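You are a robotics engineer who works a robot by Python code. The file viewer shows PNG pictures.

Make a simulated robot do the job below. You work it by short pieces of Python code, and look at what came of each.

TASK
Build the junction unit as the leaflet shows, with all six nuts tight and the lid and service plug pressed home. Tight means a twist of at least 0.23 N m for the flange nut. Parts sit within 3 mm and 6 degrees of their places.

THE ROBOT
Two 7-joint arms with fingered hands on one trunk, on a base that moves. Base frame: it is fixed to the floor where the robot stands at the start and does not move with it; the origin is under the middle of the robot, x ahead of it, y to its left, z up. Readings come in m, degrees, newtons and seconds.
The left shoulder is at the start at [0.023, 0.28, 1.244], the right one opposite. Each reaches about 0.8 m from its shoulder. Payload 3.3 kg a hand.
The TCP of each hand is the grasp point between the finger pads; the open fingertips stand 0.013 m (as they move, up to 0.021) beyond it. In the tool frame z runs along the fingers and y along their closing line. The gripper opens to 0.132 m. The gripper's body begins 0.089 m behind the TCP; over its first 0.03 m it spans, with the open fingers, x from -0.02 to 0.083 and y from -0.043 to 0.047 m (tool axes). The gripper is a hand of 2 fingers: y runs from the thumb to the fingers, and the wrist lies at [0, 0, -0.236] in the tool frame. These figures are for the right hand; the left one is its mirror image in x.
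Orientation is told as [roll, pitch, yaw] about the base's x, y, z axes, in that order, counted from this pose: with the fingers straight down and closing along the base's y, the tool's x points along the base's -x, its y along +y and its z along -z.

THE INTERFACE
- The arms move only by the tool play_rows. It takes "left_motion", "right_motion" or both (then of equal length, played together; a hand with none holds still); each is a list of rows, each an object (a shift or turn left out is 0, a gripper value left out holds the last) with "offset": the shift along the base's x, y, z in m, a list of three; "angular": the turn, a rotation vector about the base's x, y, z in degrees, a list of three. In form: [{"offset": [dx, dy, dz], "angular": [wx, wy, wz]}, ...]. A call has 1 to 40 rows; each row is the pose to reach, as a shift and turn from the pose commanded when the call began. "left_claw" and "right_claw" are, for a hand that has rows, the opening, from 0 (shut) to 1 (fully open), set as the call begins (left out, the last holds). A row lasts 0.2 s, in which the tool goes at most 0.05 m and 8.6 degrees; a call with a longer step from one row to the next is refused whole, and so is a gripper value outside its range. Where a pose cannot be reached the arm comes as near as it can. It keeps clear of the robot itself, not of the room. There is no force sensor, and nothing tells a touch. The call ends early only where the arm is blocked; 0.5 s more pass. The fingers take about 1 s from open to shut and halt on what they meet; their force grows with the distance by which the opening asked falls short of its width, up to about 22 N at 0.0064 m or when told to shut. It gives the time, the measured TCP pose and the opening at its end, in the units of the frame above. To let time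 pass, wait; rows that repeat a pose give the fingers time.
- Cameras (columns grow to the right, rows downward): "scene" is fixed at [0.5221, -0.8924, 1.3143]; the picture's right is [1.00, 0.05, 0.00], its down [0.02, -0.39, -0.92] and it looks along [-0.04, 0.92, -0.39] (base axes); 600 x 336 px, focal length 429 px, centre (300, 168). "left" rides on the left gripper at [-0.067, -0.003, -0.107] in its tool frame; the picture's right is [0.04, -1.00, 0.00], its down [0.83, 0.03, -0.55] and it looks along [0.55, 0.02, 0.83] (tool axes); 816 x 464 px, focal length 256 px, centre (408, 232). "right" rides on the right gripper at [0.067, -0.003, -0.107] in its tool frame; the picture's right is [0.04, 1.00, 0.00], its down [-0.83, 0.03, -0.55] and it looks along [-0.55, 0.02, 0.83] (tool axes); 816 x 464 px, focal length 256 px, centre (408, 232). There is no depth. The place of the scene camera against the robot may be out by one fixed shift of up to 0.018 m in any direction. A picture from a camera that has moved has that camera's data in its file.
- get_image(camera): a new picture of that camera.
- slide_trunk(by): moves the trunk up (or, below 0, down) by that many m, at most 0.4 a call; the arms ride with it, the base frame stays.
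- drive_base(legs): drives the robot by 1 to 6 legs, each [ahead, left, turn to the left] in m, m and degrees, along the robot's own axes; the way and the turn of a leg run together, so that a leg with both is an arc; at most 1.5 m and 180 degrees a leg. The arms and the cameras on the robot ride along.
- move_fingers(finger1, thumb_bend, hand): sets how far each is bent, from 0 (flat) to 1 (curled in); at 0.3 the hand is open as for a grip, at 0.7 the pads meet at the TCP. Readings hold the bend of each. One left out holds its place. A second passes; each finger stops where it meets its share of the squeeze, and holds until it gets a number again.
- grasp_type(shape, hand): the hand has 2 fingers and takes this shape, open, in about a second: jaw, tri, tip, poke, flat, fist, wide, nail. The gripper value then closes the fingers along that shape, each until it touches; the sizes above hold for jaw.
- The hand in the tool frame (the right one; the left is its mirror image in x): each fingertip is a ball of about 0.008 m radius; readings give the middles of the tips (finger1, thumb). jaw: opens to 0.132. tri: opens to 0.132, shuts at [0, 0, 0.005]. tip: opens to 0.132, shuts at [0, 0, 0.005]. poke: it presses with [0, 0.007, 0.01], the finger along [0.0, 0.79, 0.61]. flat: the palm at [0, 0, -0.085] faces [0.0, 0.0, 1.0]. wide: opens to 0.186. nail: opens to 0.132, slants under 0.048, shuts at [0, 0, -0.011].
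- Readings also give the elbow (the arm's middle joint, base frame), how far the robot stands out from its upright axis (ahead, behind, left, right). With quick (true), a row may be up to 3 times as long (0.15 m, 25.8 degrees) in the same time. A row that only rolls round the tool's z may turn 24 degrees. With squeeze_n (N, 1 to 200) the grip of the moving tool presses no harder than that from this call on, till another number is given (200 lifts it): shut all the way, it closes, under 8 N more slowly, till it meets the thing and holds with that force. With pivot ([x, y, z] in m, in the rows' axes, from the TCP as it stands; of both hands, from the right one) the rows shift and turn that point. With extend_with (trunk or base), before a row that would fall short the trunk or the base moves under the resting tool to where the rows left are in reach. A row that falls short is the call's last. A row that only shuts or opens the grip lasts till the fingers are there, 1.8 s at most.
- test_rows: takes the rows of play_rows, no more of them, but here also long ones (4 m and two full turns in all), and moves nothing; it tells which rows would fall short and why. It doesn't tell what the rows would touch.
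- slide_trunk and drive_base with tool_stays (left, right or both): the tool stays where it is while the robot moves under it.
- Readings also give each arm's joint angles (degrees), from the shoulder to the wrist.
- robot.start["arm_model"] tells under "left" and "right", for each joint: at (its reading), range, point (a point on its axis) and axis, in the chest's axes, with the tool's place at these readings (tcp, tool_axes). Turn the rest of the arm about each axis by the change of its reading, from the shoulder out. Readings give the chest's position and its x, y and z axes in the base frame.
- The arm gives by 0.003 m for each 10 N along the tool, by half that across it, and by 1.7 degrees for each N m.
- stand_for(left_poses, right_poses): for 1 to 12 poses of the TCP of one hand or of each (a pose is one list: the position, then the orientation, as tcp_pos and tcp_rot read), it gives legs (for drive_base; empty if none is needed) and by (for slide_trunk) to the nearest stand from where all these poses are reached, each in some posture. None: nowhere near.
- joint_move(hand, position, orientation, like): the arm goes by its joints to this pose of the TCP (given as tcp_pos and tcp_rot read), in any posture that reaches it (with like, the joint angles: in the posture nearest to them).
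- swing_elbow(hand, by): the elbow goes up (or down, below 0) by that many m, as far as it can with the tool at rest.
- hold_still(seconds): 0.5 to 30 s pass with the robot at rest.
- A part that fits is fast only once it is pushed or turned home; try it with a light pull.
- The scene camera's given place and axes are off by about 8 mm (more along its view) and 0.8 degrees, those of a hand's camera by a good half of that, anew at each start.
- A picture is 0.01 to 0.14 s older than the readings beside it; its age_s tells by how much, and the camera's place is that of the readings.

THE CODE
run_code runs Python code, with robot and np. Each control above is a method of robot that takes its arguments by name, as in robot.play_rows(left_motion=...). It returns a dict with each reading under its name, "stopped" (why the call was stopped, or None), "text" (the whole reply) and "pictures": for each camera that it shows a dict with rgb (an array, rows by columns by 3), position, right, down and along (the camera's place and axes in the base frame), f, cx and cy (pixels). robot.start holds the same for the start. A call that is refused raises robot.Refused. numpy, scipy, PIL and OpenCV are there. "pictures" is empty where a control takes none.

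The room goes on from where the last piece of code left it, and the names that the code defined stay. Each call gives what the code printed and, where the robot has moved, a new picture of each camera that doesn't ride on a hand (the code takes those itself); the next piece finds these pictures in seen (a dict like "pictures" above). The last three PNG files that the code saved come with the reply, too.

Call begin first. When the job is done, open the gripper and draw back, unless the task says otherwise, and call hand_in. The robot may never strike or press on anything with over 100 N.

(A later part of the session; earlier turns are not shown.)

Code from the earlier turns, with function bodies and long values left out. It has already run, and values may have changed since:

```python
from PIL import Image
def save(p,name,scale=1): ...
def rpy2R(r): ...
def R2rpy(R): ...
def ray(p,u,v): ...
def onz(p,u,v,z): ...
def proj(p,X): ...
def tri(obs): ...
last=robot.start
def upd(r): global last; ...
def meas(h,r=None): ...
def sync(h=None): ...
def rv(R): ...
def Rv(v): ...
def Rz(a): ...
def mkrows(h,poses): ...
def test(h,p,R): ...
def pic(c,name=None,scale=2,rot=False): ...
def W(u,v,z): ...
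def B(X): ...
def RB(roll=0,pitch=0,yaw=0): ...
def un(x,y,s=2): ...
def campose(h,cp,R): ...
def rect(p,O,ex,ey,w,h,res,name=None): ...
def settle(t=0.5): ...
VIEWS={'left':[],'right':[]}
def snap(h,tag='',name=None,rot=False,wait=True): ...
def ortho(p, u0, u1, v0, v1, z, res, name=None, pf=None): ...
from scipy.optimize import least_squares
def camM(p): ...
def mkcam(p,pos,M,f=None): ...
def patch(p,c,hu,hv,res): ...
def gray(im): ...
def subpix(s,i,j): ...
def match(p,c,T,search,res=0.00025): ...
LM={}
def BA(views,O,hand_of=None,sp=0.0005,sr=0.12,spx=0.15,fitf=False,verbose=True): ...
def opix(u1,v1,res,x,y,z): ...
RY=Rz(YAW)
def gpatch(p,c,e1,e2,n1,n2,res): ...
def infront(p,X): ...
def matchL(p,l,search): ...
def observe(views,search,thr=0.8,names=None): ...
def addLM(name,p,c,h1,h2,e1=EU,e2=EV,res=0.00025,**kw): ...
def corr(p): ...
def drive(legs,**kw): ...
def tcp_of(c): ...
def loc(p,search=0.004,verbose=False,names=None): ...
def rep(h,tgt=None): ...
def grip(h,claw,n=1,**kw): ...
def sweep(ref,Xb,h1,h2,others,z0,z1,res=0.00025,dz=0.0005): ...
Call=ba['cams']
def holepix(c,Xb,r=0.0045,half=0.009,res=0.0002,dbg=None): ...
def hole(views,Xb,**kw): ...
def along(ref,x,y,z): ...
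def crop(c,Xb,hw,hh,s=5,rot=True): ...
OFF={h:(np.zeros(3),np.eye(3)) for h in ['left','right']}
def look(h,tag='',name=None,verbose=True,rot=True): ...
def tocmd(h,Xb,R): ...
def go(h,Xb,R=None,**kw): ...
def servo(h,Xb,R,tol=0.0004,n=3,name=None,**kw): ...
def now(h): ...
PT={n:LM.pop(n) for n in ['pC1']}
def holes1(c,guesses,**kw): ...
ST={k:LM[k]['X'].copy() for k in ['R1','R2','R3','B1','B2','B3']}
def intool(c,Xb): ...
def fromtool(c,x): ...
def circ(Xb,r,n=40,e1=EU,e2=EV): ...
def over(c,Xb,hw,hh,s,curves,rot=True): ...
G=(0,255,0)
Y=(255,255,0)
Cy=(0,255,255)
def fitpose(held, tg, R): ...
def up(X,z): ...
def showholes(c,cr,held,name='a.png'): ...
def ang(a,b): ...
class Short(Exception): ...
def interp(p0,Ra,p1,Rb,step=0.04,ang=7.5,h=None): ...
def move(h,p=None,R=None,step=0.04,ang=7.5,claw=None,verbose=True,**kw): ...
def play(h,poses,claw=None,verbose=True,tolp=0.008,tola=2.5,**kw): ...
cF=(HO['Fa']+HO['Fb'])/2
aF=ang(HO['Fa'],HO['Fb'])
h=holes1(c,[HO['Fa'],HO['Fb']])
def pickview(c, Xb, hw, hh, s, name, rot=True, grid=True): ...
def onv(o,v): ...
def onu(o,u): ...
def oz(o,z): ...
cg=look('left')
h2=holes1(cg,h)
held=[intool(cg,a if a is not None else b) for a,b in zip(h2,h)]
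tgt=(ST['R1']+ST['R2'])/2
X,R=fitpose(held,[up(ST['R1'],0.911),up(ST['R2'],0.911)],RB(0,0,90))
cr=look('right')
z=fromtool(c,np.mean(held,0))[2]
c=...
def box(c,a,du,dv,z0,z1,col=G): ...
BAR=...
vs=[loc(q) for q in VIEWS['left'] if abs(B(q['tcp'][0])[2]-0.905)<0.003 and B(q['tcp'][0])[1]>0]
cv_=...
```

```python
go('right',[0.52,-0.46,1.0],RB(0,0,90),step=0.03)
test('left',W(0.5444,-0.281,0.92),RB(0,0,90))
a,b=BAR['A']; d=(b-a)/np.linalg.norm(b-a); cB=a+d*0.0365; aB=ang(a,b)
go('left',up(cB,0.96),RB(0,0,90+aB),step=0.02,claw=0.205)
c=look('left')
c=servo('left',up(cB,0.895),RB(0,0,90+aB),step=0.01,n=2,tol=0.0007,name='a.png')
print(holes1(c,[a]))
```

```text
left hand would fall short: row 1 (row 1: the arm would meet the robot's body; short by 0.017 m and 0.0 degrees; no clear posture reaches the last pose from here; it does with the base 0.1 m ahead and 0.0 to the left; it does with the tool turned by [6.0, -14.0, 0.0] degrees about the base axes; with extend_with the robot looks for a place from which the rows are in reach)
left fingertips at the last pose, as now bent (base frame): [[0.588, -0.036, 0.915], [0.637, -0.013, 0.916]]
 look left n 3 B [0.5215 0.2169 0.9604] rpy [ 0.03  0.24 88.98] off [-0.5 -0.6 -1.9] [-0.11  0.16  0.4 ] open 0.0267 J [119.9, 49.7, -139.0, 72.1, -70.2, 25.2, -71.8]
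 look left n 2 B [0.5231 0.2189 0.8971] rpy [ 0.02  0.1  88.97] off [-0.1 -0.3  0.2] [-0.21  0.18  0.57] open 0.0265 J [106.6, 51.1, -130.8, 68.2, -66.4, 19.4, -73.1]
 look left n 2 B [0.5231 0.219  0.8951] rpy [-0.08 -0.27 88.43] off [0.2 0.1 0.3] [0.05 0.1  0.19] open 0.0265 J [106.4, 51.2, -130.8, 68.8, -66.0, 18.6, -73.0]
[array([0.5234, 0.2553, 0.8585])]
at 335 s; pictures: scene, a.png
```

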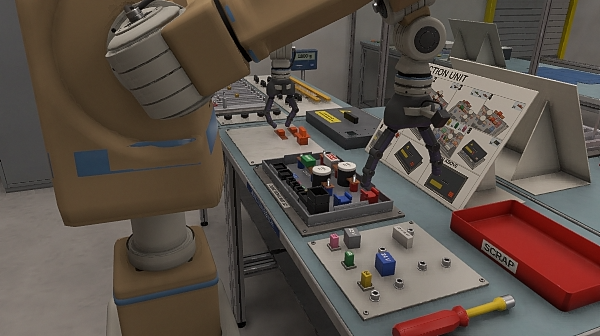

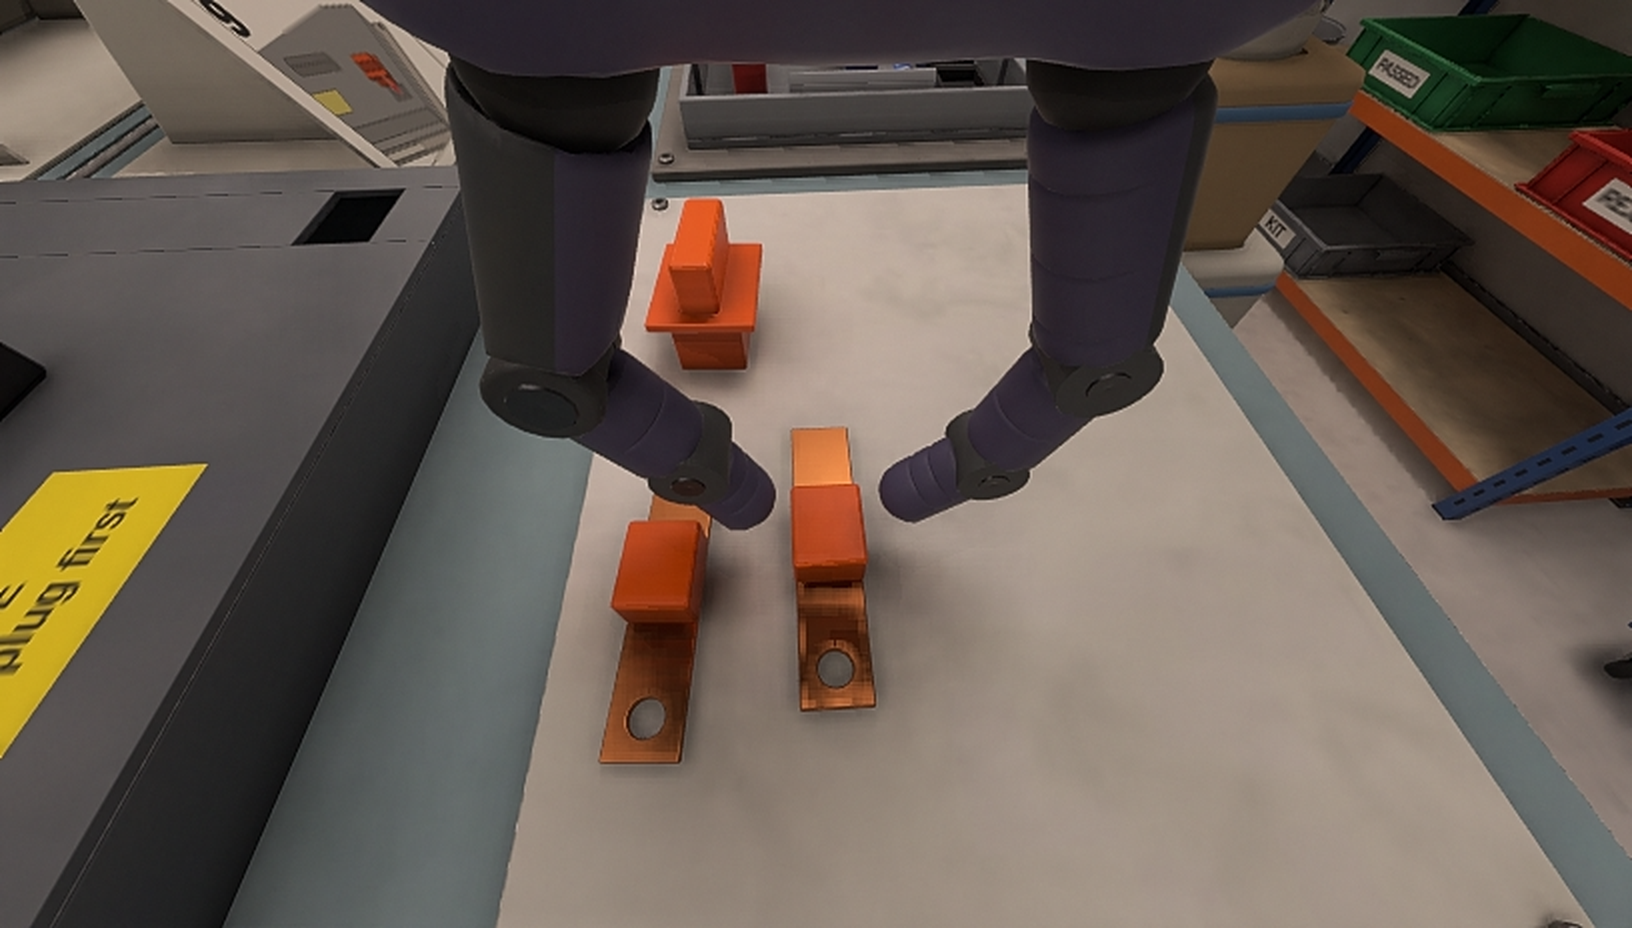

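```python
from scipy.ndimage import map_coordinates
def edgefit(cams,edges,X0,R0_,prior,searches=(3,2,1.2),spacing=0.0015,minG=6,verbose=False):
    """edges: polylines in the part frame (or a function of the camera index); X0,R0_ bench pose; prior: sd of (u,v,z mm; rx,ry,rz deg, bench axes)"""
    prior=np.array(prior,float); x=np.zeros(6); X0=np.array(X0,float)
    S=[]
    for k,c in enumerate(cams):
        P=[];T=[]
        for pl in (edges(k) if callable(edges) else edges):
            pl=np.array(pl,float)
            for a,b in zip(pl[:-1],pl[1:]):
                L_=np.linalg.norm(b-a); n=max(1,int(L_/spacing))
                for s in (np.arange(n)+.5)/n: P.append(a+(b-a)*s); T.append((b-a)/L_)
        S.append((np.array(P),np.array(T),c['rgb'].astype(np.float32)))
    def pose(x): return X0+x[:3]/1000,Rv(x[3:])@R0_
    for sr in searches:
        X,R=pose(x); data=[]
        for c,(P,T,im) in zip(cams,S):
            uv=proj(c,(X+P@R.T)@RY.T); t=proj(c,(X+(P+T*1e-4)@R.T)@RY.T)-uv; t/=np.linalg.norm(t,axis=1)[:,None]+1e-12; nn=np.c_[-t[:,1],t[:,0]]
            s=np.arange(-sr-1,sr+1.01,0.25); prof=0
            for o in (-1,0,1):
                q=uv[:,None]+s[None,:,None]*nn[:,None]+o*t[:,None]-0.5
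                prof=prof+np.stack([map_coordinates(im[...,ch],[q[...,1],q[...,0]],order=1,mode='nearest') for ch in range(3)],-1)/3
            g=np.linalg.norm(prof[:,4:]-prof[:,:-4],axis=2); ss=s[2:-2]
            j=np.argmax(g[:,1:-1],1)+1; r_=np.arange(len(j)); a,b,d=g[r_,j-1],g[r_,j],g[r_,j+1]
            ok=(b>=a)&(b>=d)&(b>minG)&(uv[:,0]>3)&(uv[:,0]<813)&(uv[:,1]>3)&(uv[:,1]<461)
            off=ss[j]+0.25*np.clip(0.5*(a-d)/(a-2*b+d-1e-9),-1,1)
            data.append((c,P[ok],(uv+off[:,None]*nn)[ok],nn[ok]))
        def res(y):
            X,R=pose(y*prior)
            return np.concatenate([np.sum((proj(c,(X+P@R.T)@RY.T)-m)*nn,1)/0.5 for c,P,m,nn in data if len(P)]+[y])
        s=least_squares(res,x/prior,loss='cauchy',f_scale=1.0); x=s.x*prior
    r=res(s.x)[:-6]*0.5
    if verbose: print(' edgefit dx',np.round(x,2),'n',len(r),'/',sum(len(a[0]) for a in S),'med',np.median(np.abs(r)).round(2))
    return pose(x)
def cur(edges,X,R,col=G): return [(np.array(X)+np.array(e,float)@R.T,col) for e in edges]
def tf_in(c,X,R):
    t,Rt=c['true']; return Rt.T@(W(*X)-t),Rt.T@RY@R
def tf_out(c,Hd):
    t,Rt=c['true']; return B(t+Rt@Hd[0]),RY.T@Rt@Hd[1]
# bar frame: origin at hole, top face z=0, bar runs to -v
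barE=[[[0.01,-0.020,0],[0.01,0.010,0],[-0.01,0.010,0],[-0.01,-0.020,0]],[[0.01,-0.064,0],[0.01,-0.082,0],[-0.01,-0.082,0],[-0.01,-0.064,0]],circ([0,0,0],0.0048,16)]
def barpick(cB,aB,a):
    go('left',up(cB,0.8748),RB(0,0,90+aB),step=0.005); c=look('left')
    grip('left',0,squeeze_n=16); print(last['left_opening'],last['left_fingertips'])
    cg=look('left'); X,R=edgefit([cg],barE,up(a,0.860),Rz(aB),[2,2,0.05,0.05,0.05,3],verbose=True)
    return cg,tf_in(cg,X,R)
cg,Hd=barpick(cB,aB,a)
go('left',up(cB,0.965),step=0.008)
def holdpose(Hd,Xt,Rt,Rhand):
    # upright hand pose (near Rhand) that brings the held part to Xt with the yaw of Rt
    Rp=RY.T@Rhand@Hd[1]; d=rv(Rt@Rp.T)[2]; R=Rz(d)@Rhand
    return np.array(Xt)-B(R@Hd[0]),R
X,R=holdpose(Hd,up(ST['B3'],0.9125),np.eye(3),RB(0,0,90)); print(X,R2rpy(RY.T@R))
go('left',up(X,0.965),R,step=0.02); c=look('left')
c=servo('left',X,R,step=0.008,tol=0.0006); cr=look('right')
def showpart(c,cr,Hd,E,name='a.png',ctr=[0,0,0],extra=[],hw=100,hh=100,s2=8):
    Xp,Rp=tf_out(c,Hd); print('part',Xp,np.round(rv(Rp),2))
    cv_=cur(E,Xp,Rp)+extra; m=Xp+Rp@np.array(ctr)
    s=1000/(2*hw); ims=[over(c,m,hw,hh,s,cv_)]
    if cr is not None: ims.append(over(cr,m,hw*s/s2,hh*s/s2,s2,cv_))
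    hmin=min(i.shape[0] for i in ims)
    Image.fromarray(np.hstack([i[:hmin] for i in ims])).save(name)
studs=[(circ(s,0.003),Cy) for s in ST.values()]
showpart(c,cr,Hd,barE,ctr=[0,-0.03,0],extra=studs)
```

```text
look left n 0 B [0.524  0.2176 0.8737] rpy [ 0.06 -0.13 88.92] off [ 1.5 -0.9 -0.7] [0.19 0.15 0.3 ] open 0.0265 J [101.5, 51.1, -127.3, 66.6, -65.2, 17.0, -73.6]
0.0165 [[0.0005, 0.0159, 0.0049], [0.0001, -0.015, 0.0047]]
 look left n 0 B [0.5239 0.2177 0.8735] rpy [ 0.06 -0.13 88.91] off [ 1.4 -0.8 -1. ] [0.19 0.16 0.3 ] open 0.0162 J [101.5, 51.1, -127.3, 66.6, -65.2, 17.0, -73.6]
 edgefit dx [ 0.4  -0.52 -0.01  0.22  0.   -0.05] n 106 / 106 med 0.3
[ 0.4792 -0.2809  0.9261] [ 0.      0.     90.1541]
 look left n 7 B [ 0.479  -0.2799  0.9663] rpy [-0.2   0.13 89.9 ] off [1.2 0.2 0.3] [ 0.06 -0.05  0.05] open 0.0164 J [111.5, -10.7, -111.1, 78.7, -69.0, 24.2, 0.4]
 look left n 5 B [ 0.4787 -0.2816  0.9261] rpy [-0.13  0.04 90.37] off [ 0.7 -0.5  0.4] [ 0.02 -0.18  0.26] open 0.0164 J [106.2, -11.9, -113.8, 77.2, -66.6, 20.0, 0.8]
 look left n 5 B [ 0.4786 -0.2809  0.9257] rpy [-0.12  0.05 90.38] off [ 0.1 -0.5 -0.1] [-0.03 -0.3   0.49] open 0.0164 J [106.2, -11.7, -113.8, 77.3, -66.6, 19.9, 0.8]
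 look left n 5 B [ 0.4794 -0.2806  0.9263] rpy [ 0.4  -0.2  89.87] off [ 0.3 -0.2  0. ] [0.17 0.1  0.21] open 0.0164 J [106.2, -12.2, -114.2, 76.2, -66.7, 21.0, -0.4]
 look right n 11 B [ 0.5174 -0.4631  0.9996] rpy [-0.05 -0.18 89.78] off [ 0.9 -2.8 -1.7] [ 0.13 -0.21 -0.29] open 0.1319 J [119.3, 14.1, -118.7, 92.5, -67.4, 26.2, -13.3]
part [ 0.4787 -0.2437  0.9128] [ 0.29  0.34 -0.28]
at 353 s; pictures: scene, a.png
```

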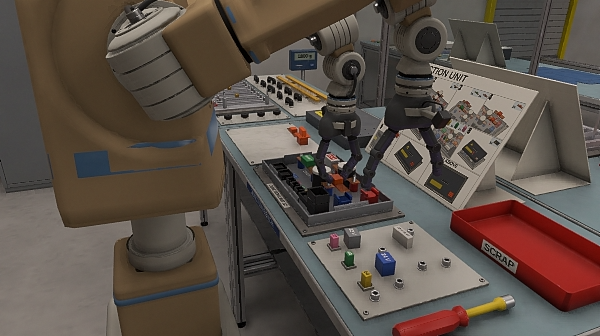

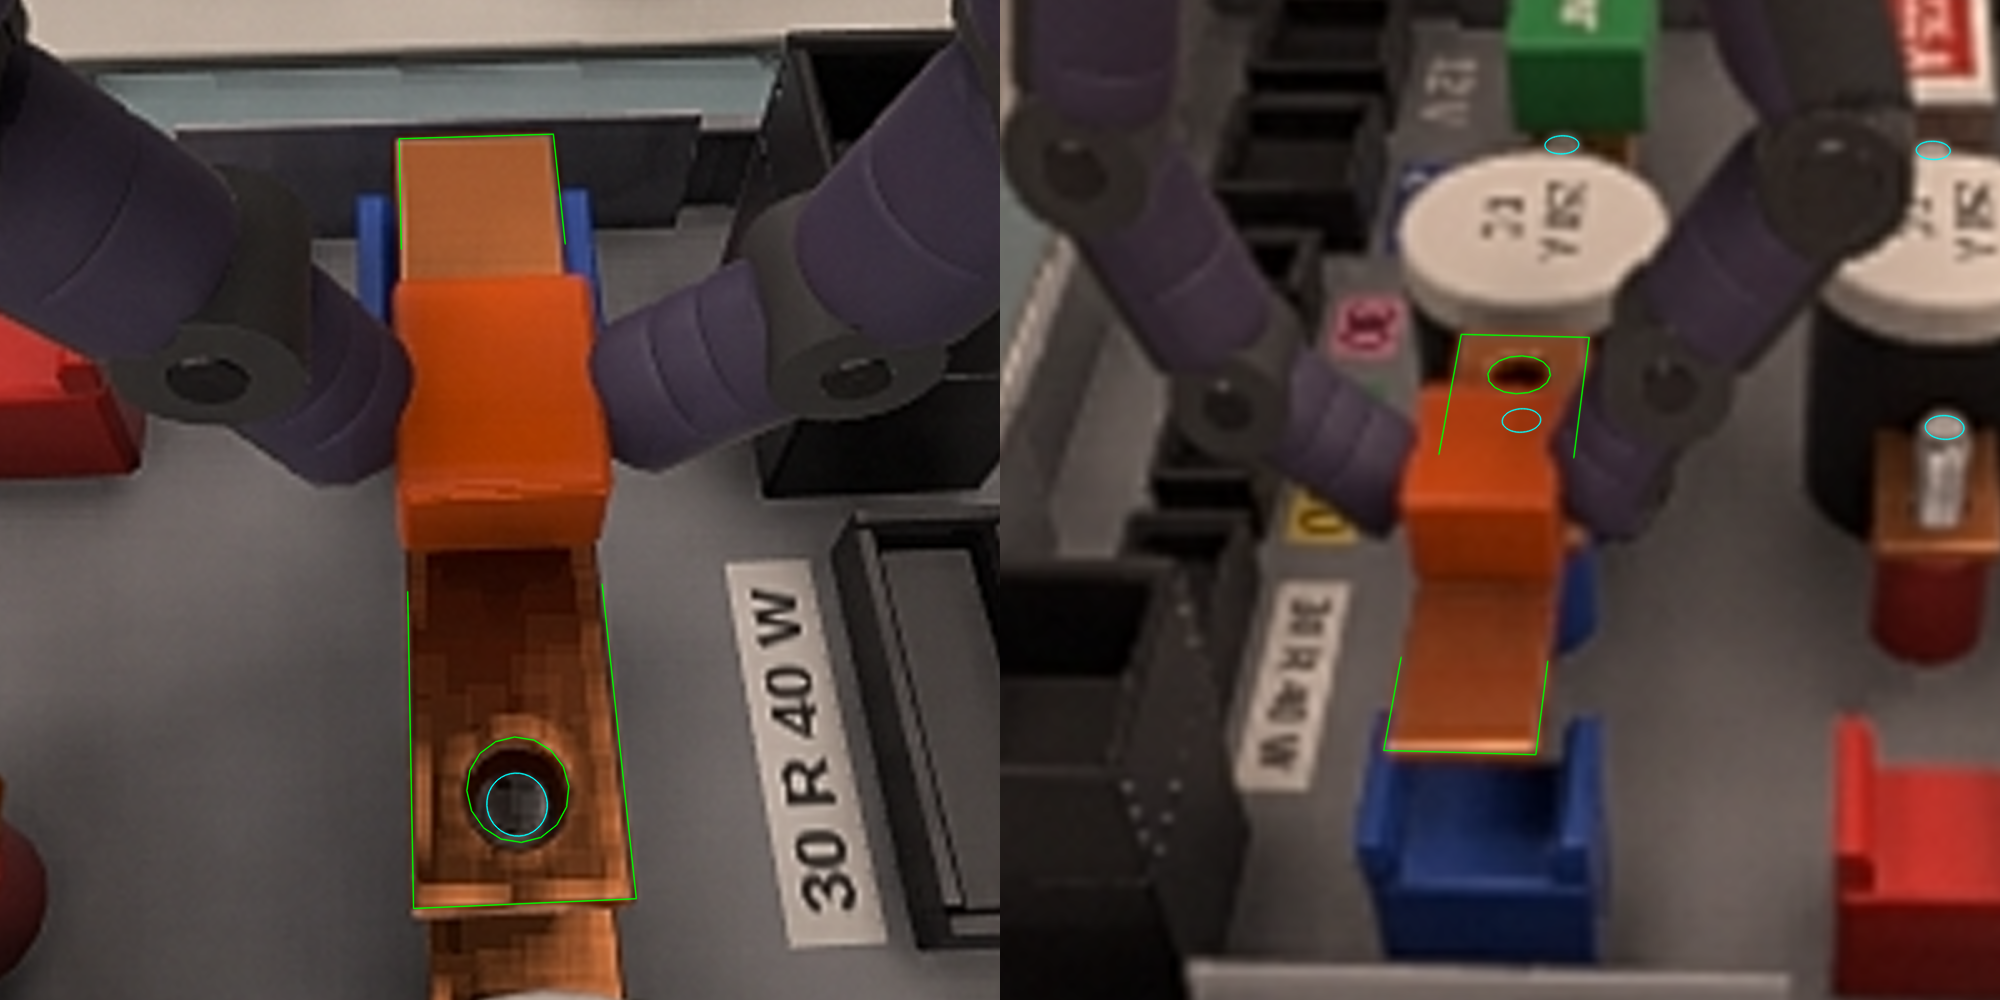

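```python
go('left',up(X,0.9165),R,step=0.003); c=look('left'); print(tf_out(c,Hd)[0])
go('left',up(X,0.9067),R,step=0.002); c=look('left'); cr=look('right')
showpart(c,cr,Hd,barE,ctr=[0,-0.03,0],extra=studs)
```

```text
look left n 6 B [ 0.4795 -0.2811  0.9163] rpy [ 0.03 -0.06 89.88] off [ 0.6 -0.4 -0.2] [ 0.23  0.13 -0.06] open 0.0164 J [105.0, -12.3, -114.8, 76.2, -65.9, 19.5, -0.1]
[ 0.4788 -0.2442  0.9027]
 look left n 6 B [ 0.4793 -0.2808  0.9079] rpy [ 0.1  -0.11 90.38] off [ 0.8 -0.3  1. ] [0.34 0.22 0.16] open 0.0165 J [103.8, -12.5, -115.4, 75.7, -65.5, 18.7, 0.1]
 look right n 12 B [ 0.5174 -0.4631  0.9996] rpy [-0.05 -0.18 89.78] off [ 0.9 -2.8 -1.7] [ 0.13 -0.21 -0.29] open 0.1319 J [119.3, 14.0, -118.7, 92.5, -67.4, 26.2, -13.3]
part [ 0.4784 -0.244   0.8943] [0.2  0.04 0.23]
at 357 s; pictures: scene, a.png
```

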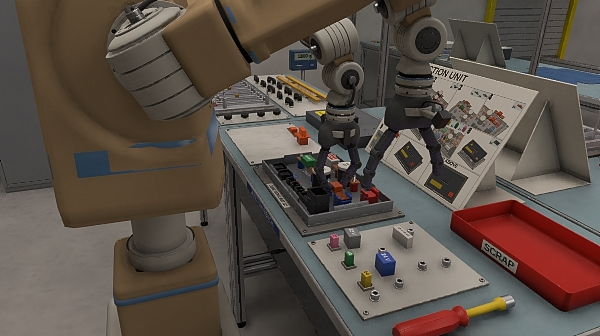

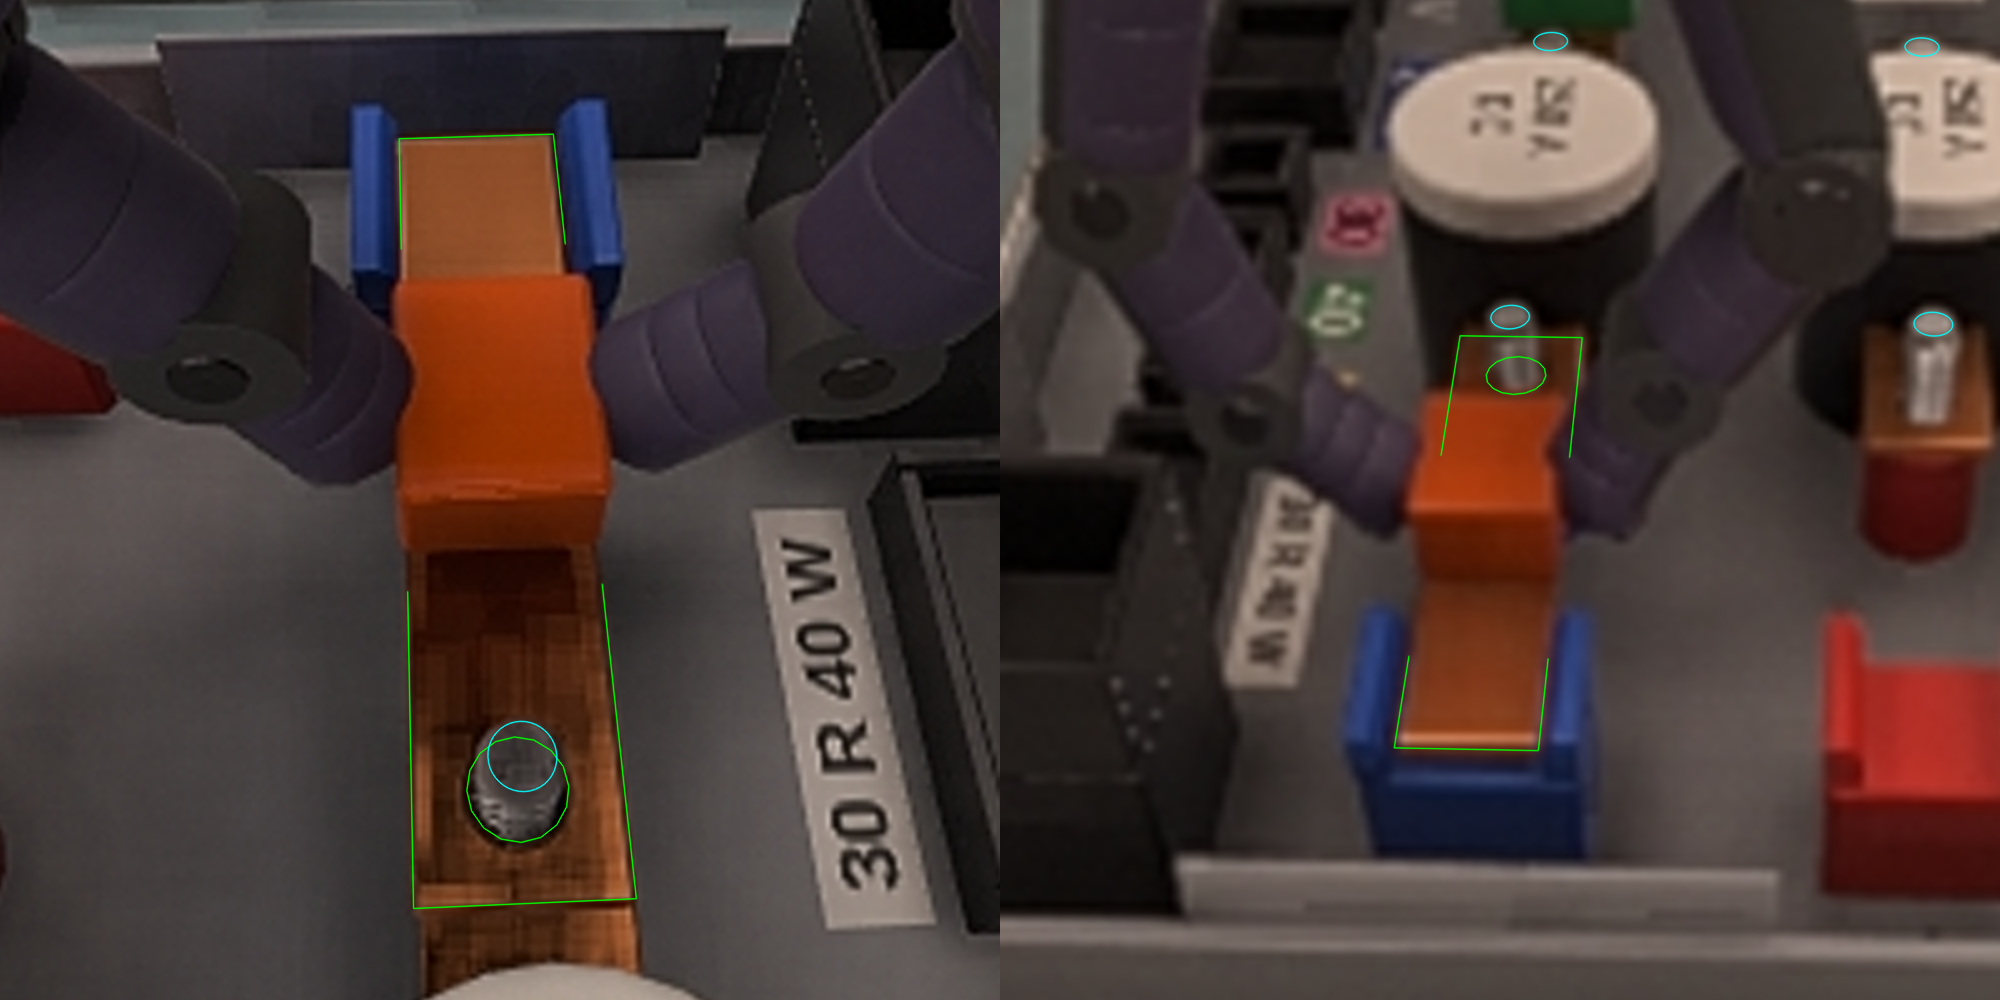

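```python
go('left',up(X,0.9064),R,step=0.002); c=look('left')
grip('left',0.205); settle()
go('left',up(X,0.97),R,step=0.01); c=look('left',name='b.png')
a,b=BAR['B']; d=(b-a)/np.linalg.norm(b-a); cB=a+d*0.0365; aB=ang(a,b)
go('left',up(cB,0.97),RB(0,0,90+aB),step=0.03,claw=0.24)
c=look('left')
c=servo('left',up(cB,0.895),RB(0,0,90+aB),step=0.01,n=2,tol=0.0007,name='a.png')
hh_=holes1(c,[a])[0]; print(hh_,a)
if hh_ is not None and np.linalg.norm(hh_-a)<0.002:
    cg,Hd=barpick(cB,aB,a)
    go('left',up(cB,0.965),step=0.008)
    go('left',[0.53,-0.1,0.965],RB(0,0,90),step=0.025)
    c=look('left'); showpart(c,None,Hd,barE,'c.png',ctr=[0,-0.03,0])
```

```text
look left n 5 B [ 0.4789 -0.2814  0.906 ] rpy [-0.13  0.49 90.38] off [ 0.5 -0.8  0.5] [-0.15  0.1   0.39] open 0.0166 J [103.5, -11.9, -115.1, 76.5, -65.0, 17.8, 0.5]
 look left n 9 B [ 0.4797 -0.2806  0.9693] rpy [-0.04 -0.11 90.05] off [ 1.  -0.6 -0.2] [-0.04  0.06  0.29] open 0.0268 J [112.1, -11.3, -111.8, 78.0, -68.6, 25.3, 0.4]
 look left n 1 B [0.57   0.2278 0.9698] rpy [-0.08 -0.08 85.77] off [ 0.6 -0.1 -0.4] [ 0.03 -0.02  0.14] open 0.0321 J [110.6, 35.8, -143.2, 44.2, -70.8, 40.2, -86.0]
 look left n 1 B [0.5703 0.2266 0.8944] rpy [ 0.06 -0.05 85.8 ] off [ 0.4 -0.8 -1. ] [0.08 0.03 0.02] open 0.0321 J [96.9, 36.7, -131.9, 38.0, -67.8, 32.4, -87.8]
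 look left n 0 B [0.5708 0.2276 0.8953] rpy [ 0.06 -0.01 86.33] off [ 0.7 -0.4 -0.7] [0.09 0.09 0.43] open 0.0321 J [96.8, 36.3, -132.4, 37.1, -67.9, 33.3, -87.7]
[0.5735 0.2633 0.8585] [0.5731 0.2637 0.8585]
 look left n 0 B [0.5719 0.2272 0.875 ] rpy [ 0.19  0.12 85.81] off [ 2.1 -0.5 -0.6] [-0.01  0.3   0.32] open 0.0321 J [93.6, 35.2, -133.0, 34.8, -65.1, 34.4, -87.4]
0.0172 [[0.0, 0.0174, 0.0051], [-0.0003, -0.0148, 0.0035]]
 look left n 0 B [0.5696 0.2276 0.8756] rpy [ 0.14  0.03 85.78] off [-0.2 -0.1  0.1] [0.08 0.24 0.29] open 0.0165 J [93.7, 35.6, -132.6, 35.4, -65.2, 33.8, -87.4]
 edgefit dx [-1.36 -0.48 -0.01  0.28  0.   -0.22] n 96 / 106 med 0.36
 look left n 10 B [ 0.5312 -0.1001  0.9653] rpy [-0.15  0.22 89.91] off [ 1.  -0.3  0.4] [-0.14  0.09  0.2 ] open 0.0165 J [111.8, 18.1, -116.0, 89.6, -70.5, 19.6, -19.3]
part [ 0.5309 -0.0645  0.9495] [ 0.08 -0.27 -0.17]
at 383 s; pictures: scene, b.png, a.png, c.png
```

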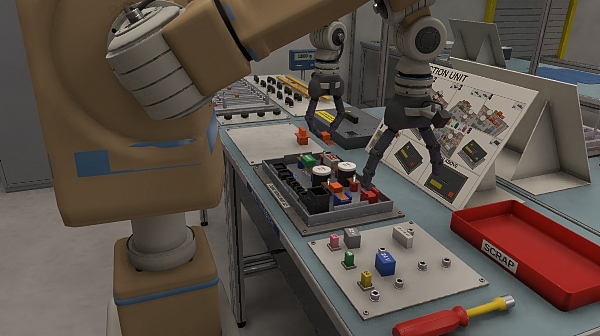

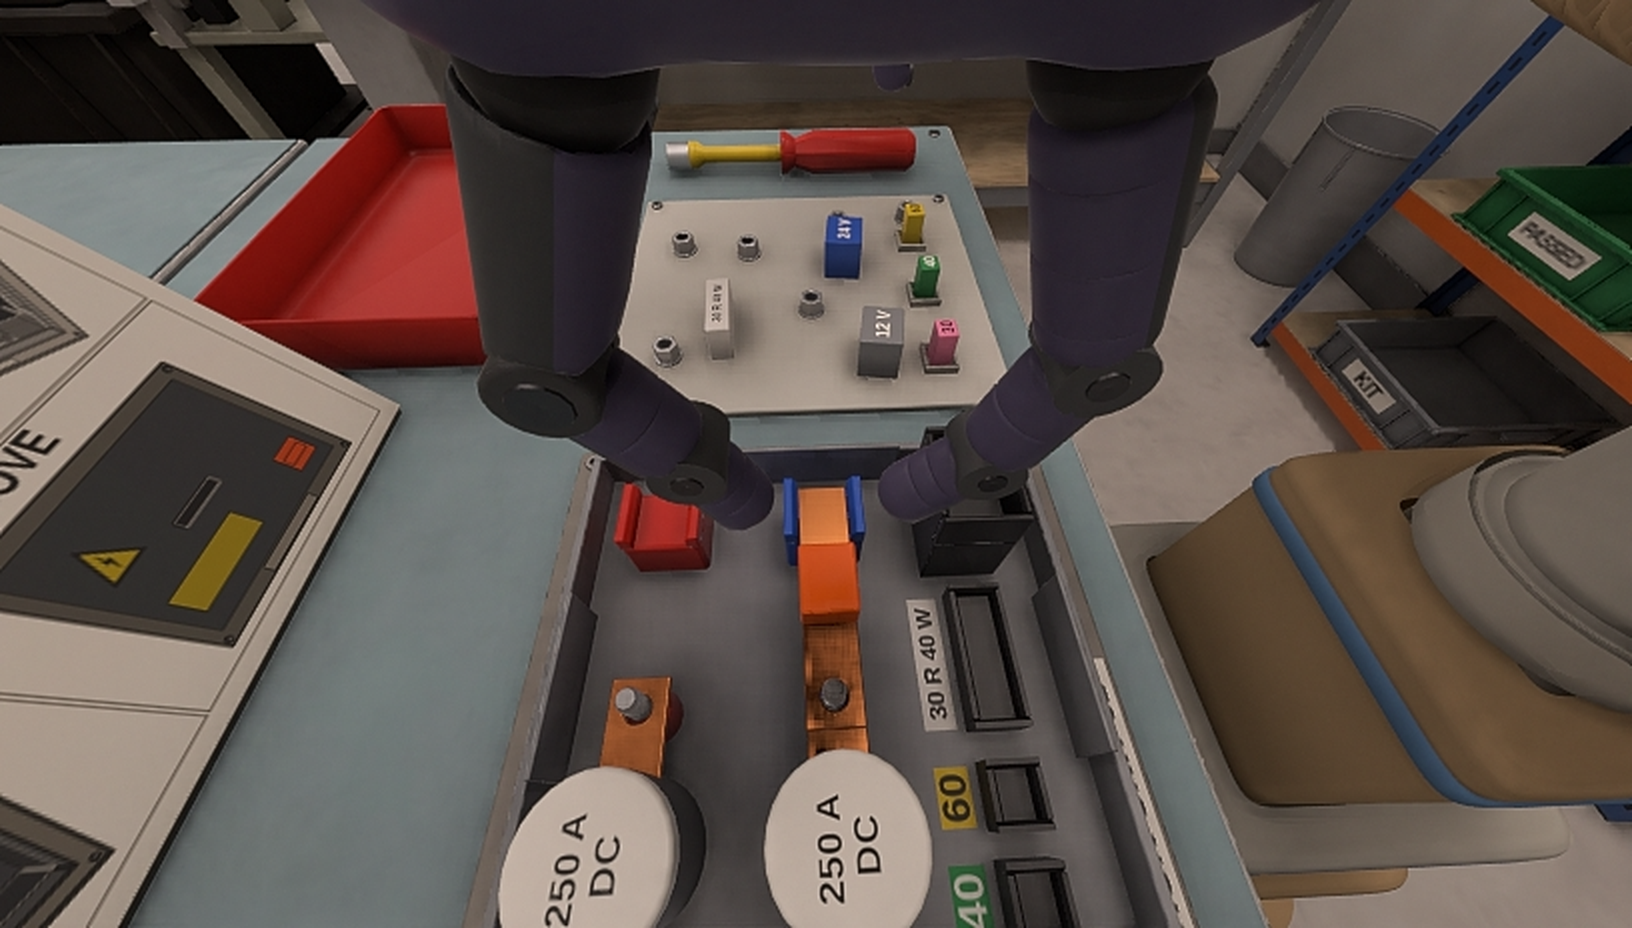

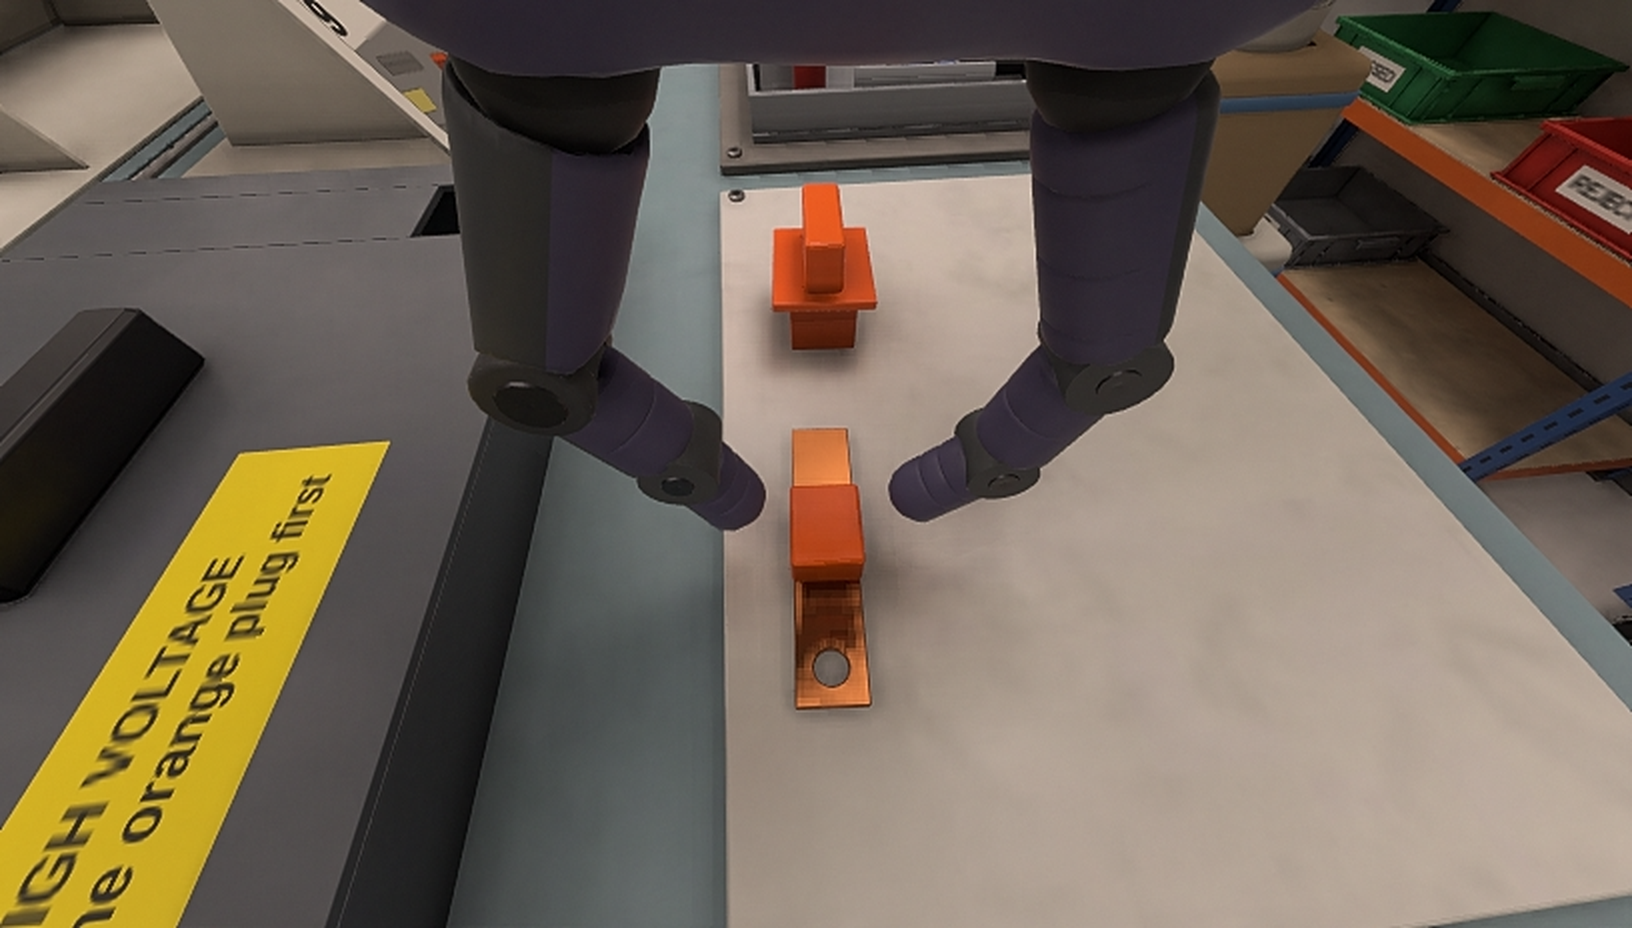

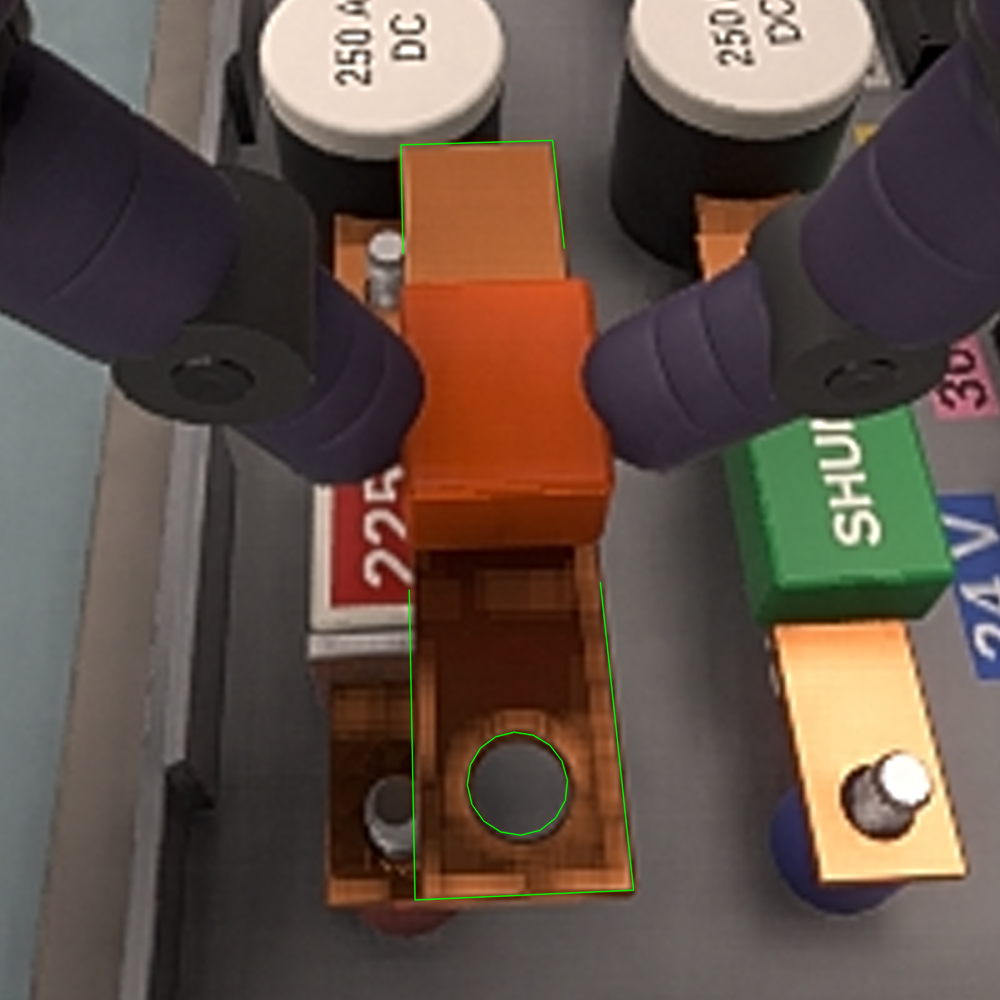

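```python
def drive(legs,**kw):
    r=upd(robot.drive_base(legs=legs,**kw)); settle(); sync()
    for h_ in OFF: OFF[h_]=(np.zeros(3),np.eye(3))
    print('drive',r['stopped'],'base',B([*last['robot x, y, heading'][:2],0])[:2],last['robot x, y, heading'][2])
drive([[0,-0.07,0]])
c=look('left')
X,R=holdpose(Hd,up(ST['R3'],0.9125),np.eye(3),RB(0,0,90))
go('left',up(X,0.965),R,step=0.02); c=look('left')
go('right',[0.53,-0.45,0.99],RB(0,0,90),step=0.03)
c=servo('left',X,R,step=0.008,n=1); cr=look('right')
Xp,Rp=tf_out(c,Hd)
Xp,Rp=edgefit([c,cr],lambda k:barE if k==0 else [barE[1],barE[2]],Xp,Rp,[1,1,2,2,0.5,1],verbose=True); Hd=tf_in(c,Xp,Rp)
X,R=holdpose(Hd,up(ST['R3'],0.911),np.eye(3),RB(0,0,90))
c=servo('left',X,R,step=0.008,n=2,tol=0.0006); cr=look('right')
showpart(c,cr,Hd,barE,ctr=[0,-0.03,0],extra=studs)
```

```text
drive None base [ 0.0979 -0.3624] 24.6
 look left n 12 B [ 0.5309 -0.1693  0.9648] rpy [-0.14  0.23 89.91] off [ 1.3  0.1 -0.5] [-0.03  0.06  0.01] open 0.0165 J [111.8, 18.2, -116.1, 89.7, -70.5, 19.5, -19.5]
 look left n 8 B [ 0.5454 -0.2798  0.9643] rpy [-0.17  0.22 89.91] off [ 1.8  0.  -1.2] [-0.25 -0.11 -0.17] open 0.0164 J [108.8, -3.1, -115.1, 68.5, -71.7, 25.6, -17.9]
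 look left n 5 B [ 0.5452 -0.2795  0.929 ] rpy [ 0.02 -0.1  90.21] off [ 2.1  0.3 -0.4] [-0.15 -0.09 -0.04] open 0.0165 J [104.3, -3.9, -116.7, 67.1, -69.3, 22.6, -17.5]
 look right n 9 B [ 0.5274 -0.4518  0.9887] rpy [ 0.26  0.11 90.24] off [-2.6 -1.8 -1.3] [-0.11  0.26  0.24] open 0.1319 J [116.0, -1.7, -118.8, 77.6, -66.3, 30.6, -11.3]
 edgefit dx [-0.36  0.09  0.62  0.38 -0.15  0.34] n 151 / 159 med 0.31
 look left n 4 B [ 0.5453 -0.2802  0.9263] rpy [ 0.1  -0.11 89.69] off [ 2.4  0.1 -0.1] [-0.04  0.   -0.1 ] open 0.0168 J [104.0, -4.1, -117.0, 66.8, -69.1, 22.6, -18.0]
 look right n 9 B [ 0.5274 -0.4518  0.9887] rpy [ 0.26  0.11 90.24] off [-2.6 -1.8 -1.3] [-0.11  0.26  0.24] open 0.1319 J [116.0, -1.7, -118.8, 77.6, -66.3, 30.6, -11.3]
part [ 0.5447 -0.2443  0.9114] [ 0.79 -0.18 -0.06]
at 393 s; pictures: scene, a.png
```

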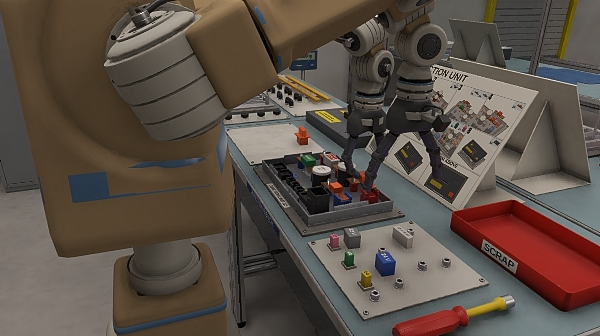

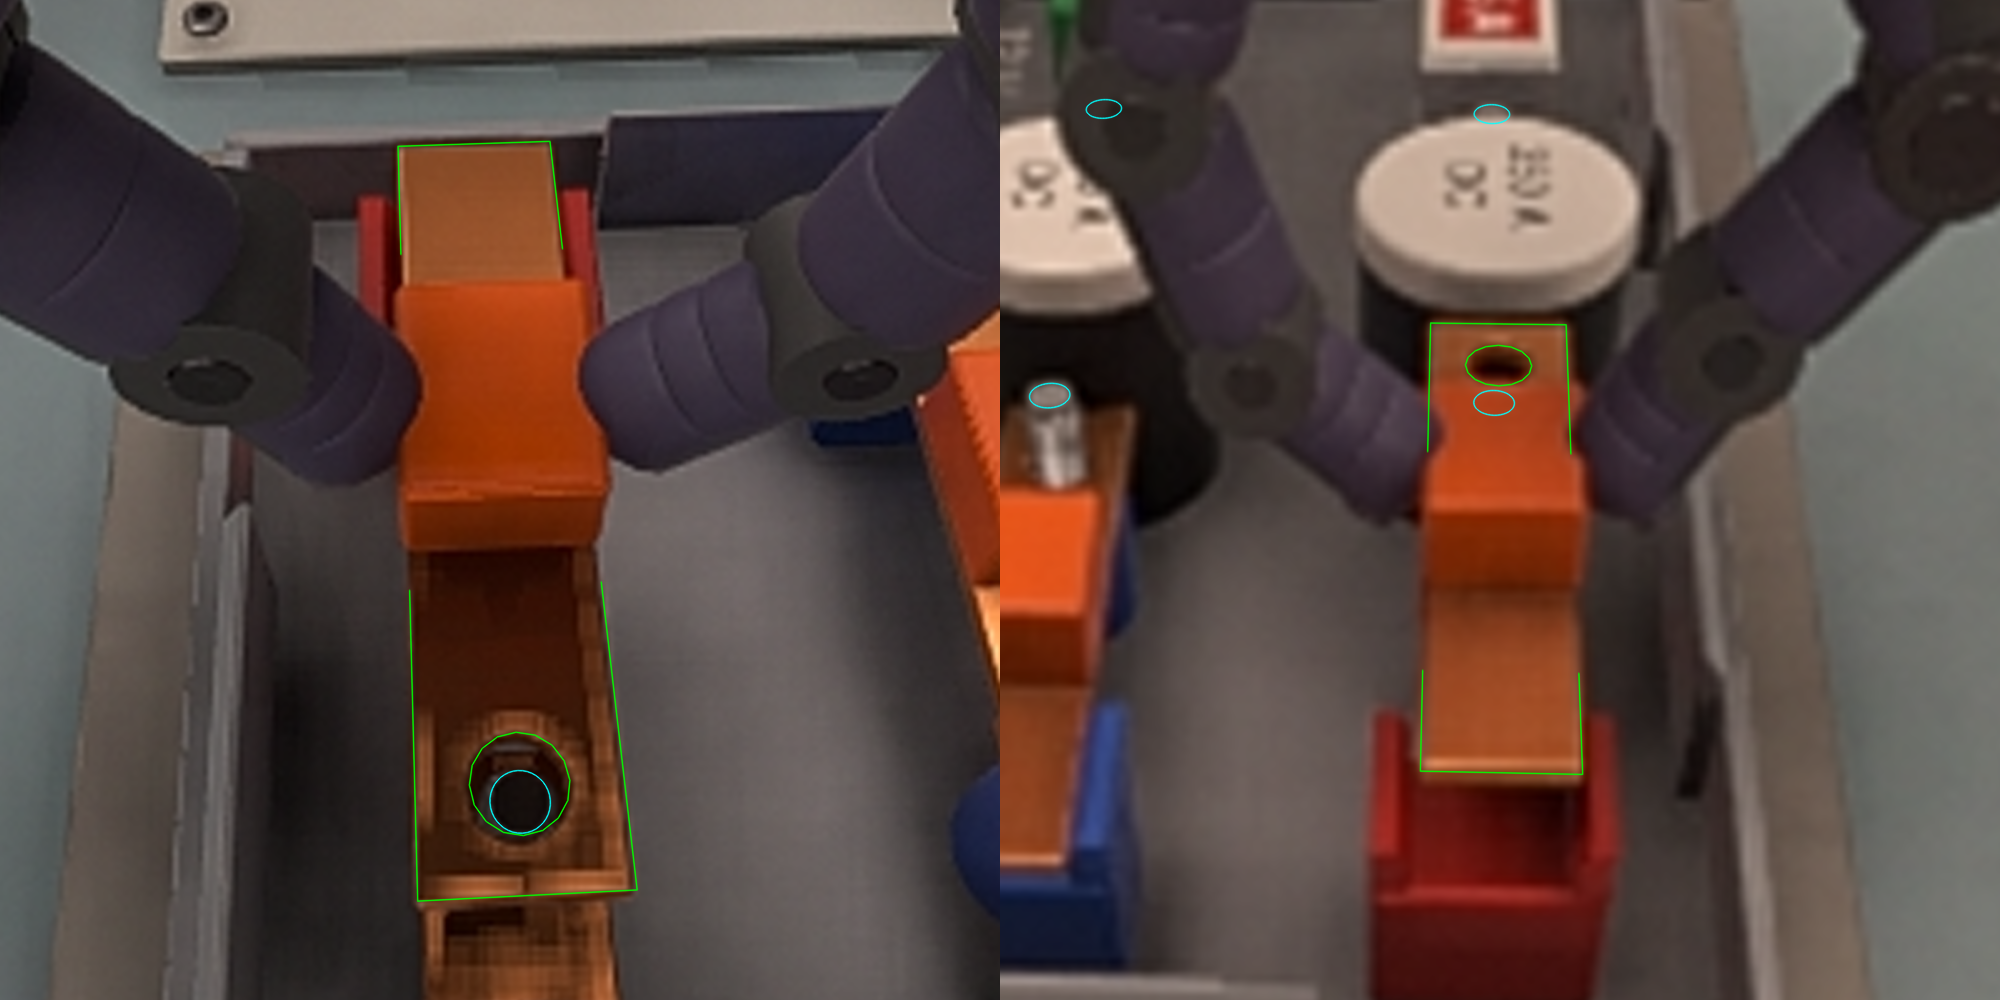

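```python
go('left',up(X,X[2]-0.009),R,step=0.003); c=look('left'); print(tf_out(c,Hd)[0])
go('left',up(X,X[2]-0.0182),R,step=0.002); c=look('left'); cr=look('right')
showpart(c,cr,Hd,barE,'b.png',ctr=[0,-0.03,0],extra=studs)
if tf_out(c,Hd)[0][2]<0.8942:
    grip('left',0.205); settle()
    go('left',up(X,0.99),R,step=0.01)
    go('left',[0.52,-0.19,1.0],RB(0,0,180),step=0.02,claw=1)
    c=look('left',name='a.png')
```

```text
look left n 5 B [ 0.5438 -0.2797  0.9168] rpy [ 0.08 -0.11 89.7 ] off [ 1.1  0.2 -0.3] [ 0.07  0.08 -0.14] open 0.0168 J [102.9, -3.9, -117.2, 67.1, -68.4, 21.4, -17.7]
[ 0.5431 -0.2439  0.9019]
 look left n 4 B [ 0.5444 -0.2804  0.9079] rpy [ 0.07 -0.1  89.71] off [ 0.4 -0.2 -0.2] [ 0.17  0.15 -0.18] open 0.0169 J [101.7, -4.3, -117.7, 66.2, -67.7, 20.8, -18.0]
 look right n 10 B [ 0.5274 -0.4518  0.9888] rpy [ 0.26  0.09 90.25] off [-2.6 -1.8 -1.2] [-0.09  0.26  0.25] open 0.1319 J [116.0, -1.7, -118.8, 77.6, -66.3, 30.6, -11.3]
part [ 0.5438 -0.2445  0.8929] [ 0.78 -0.2  -0.03]
 look left n 19 B [ 0.5214 -0.189   0.9995] rpy [   0.17    0.29 -179.93] off [ 1.9  0.8 -0.8] [-0.   -0.14 -0.11] open 0.1314 J [117.9, 15.3, -117.0, 92.0, -69.5, 24.8, 75.5]
at 405 s; pictures: scene, b.png, a.png
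```

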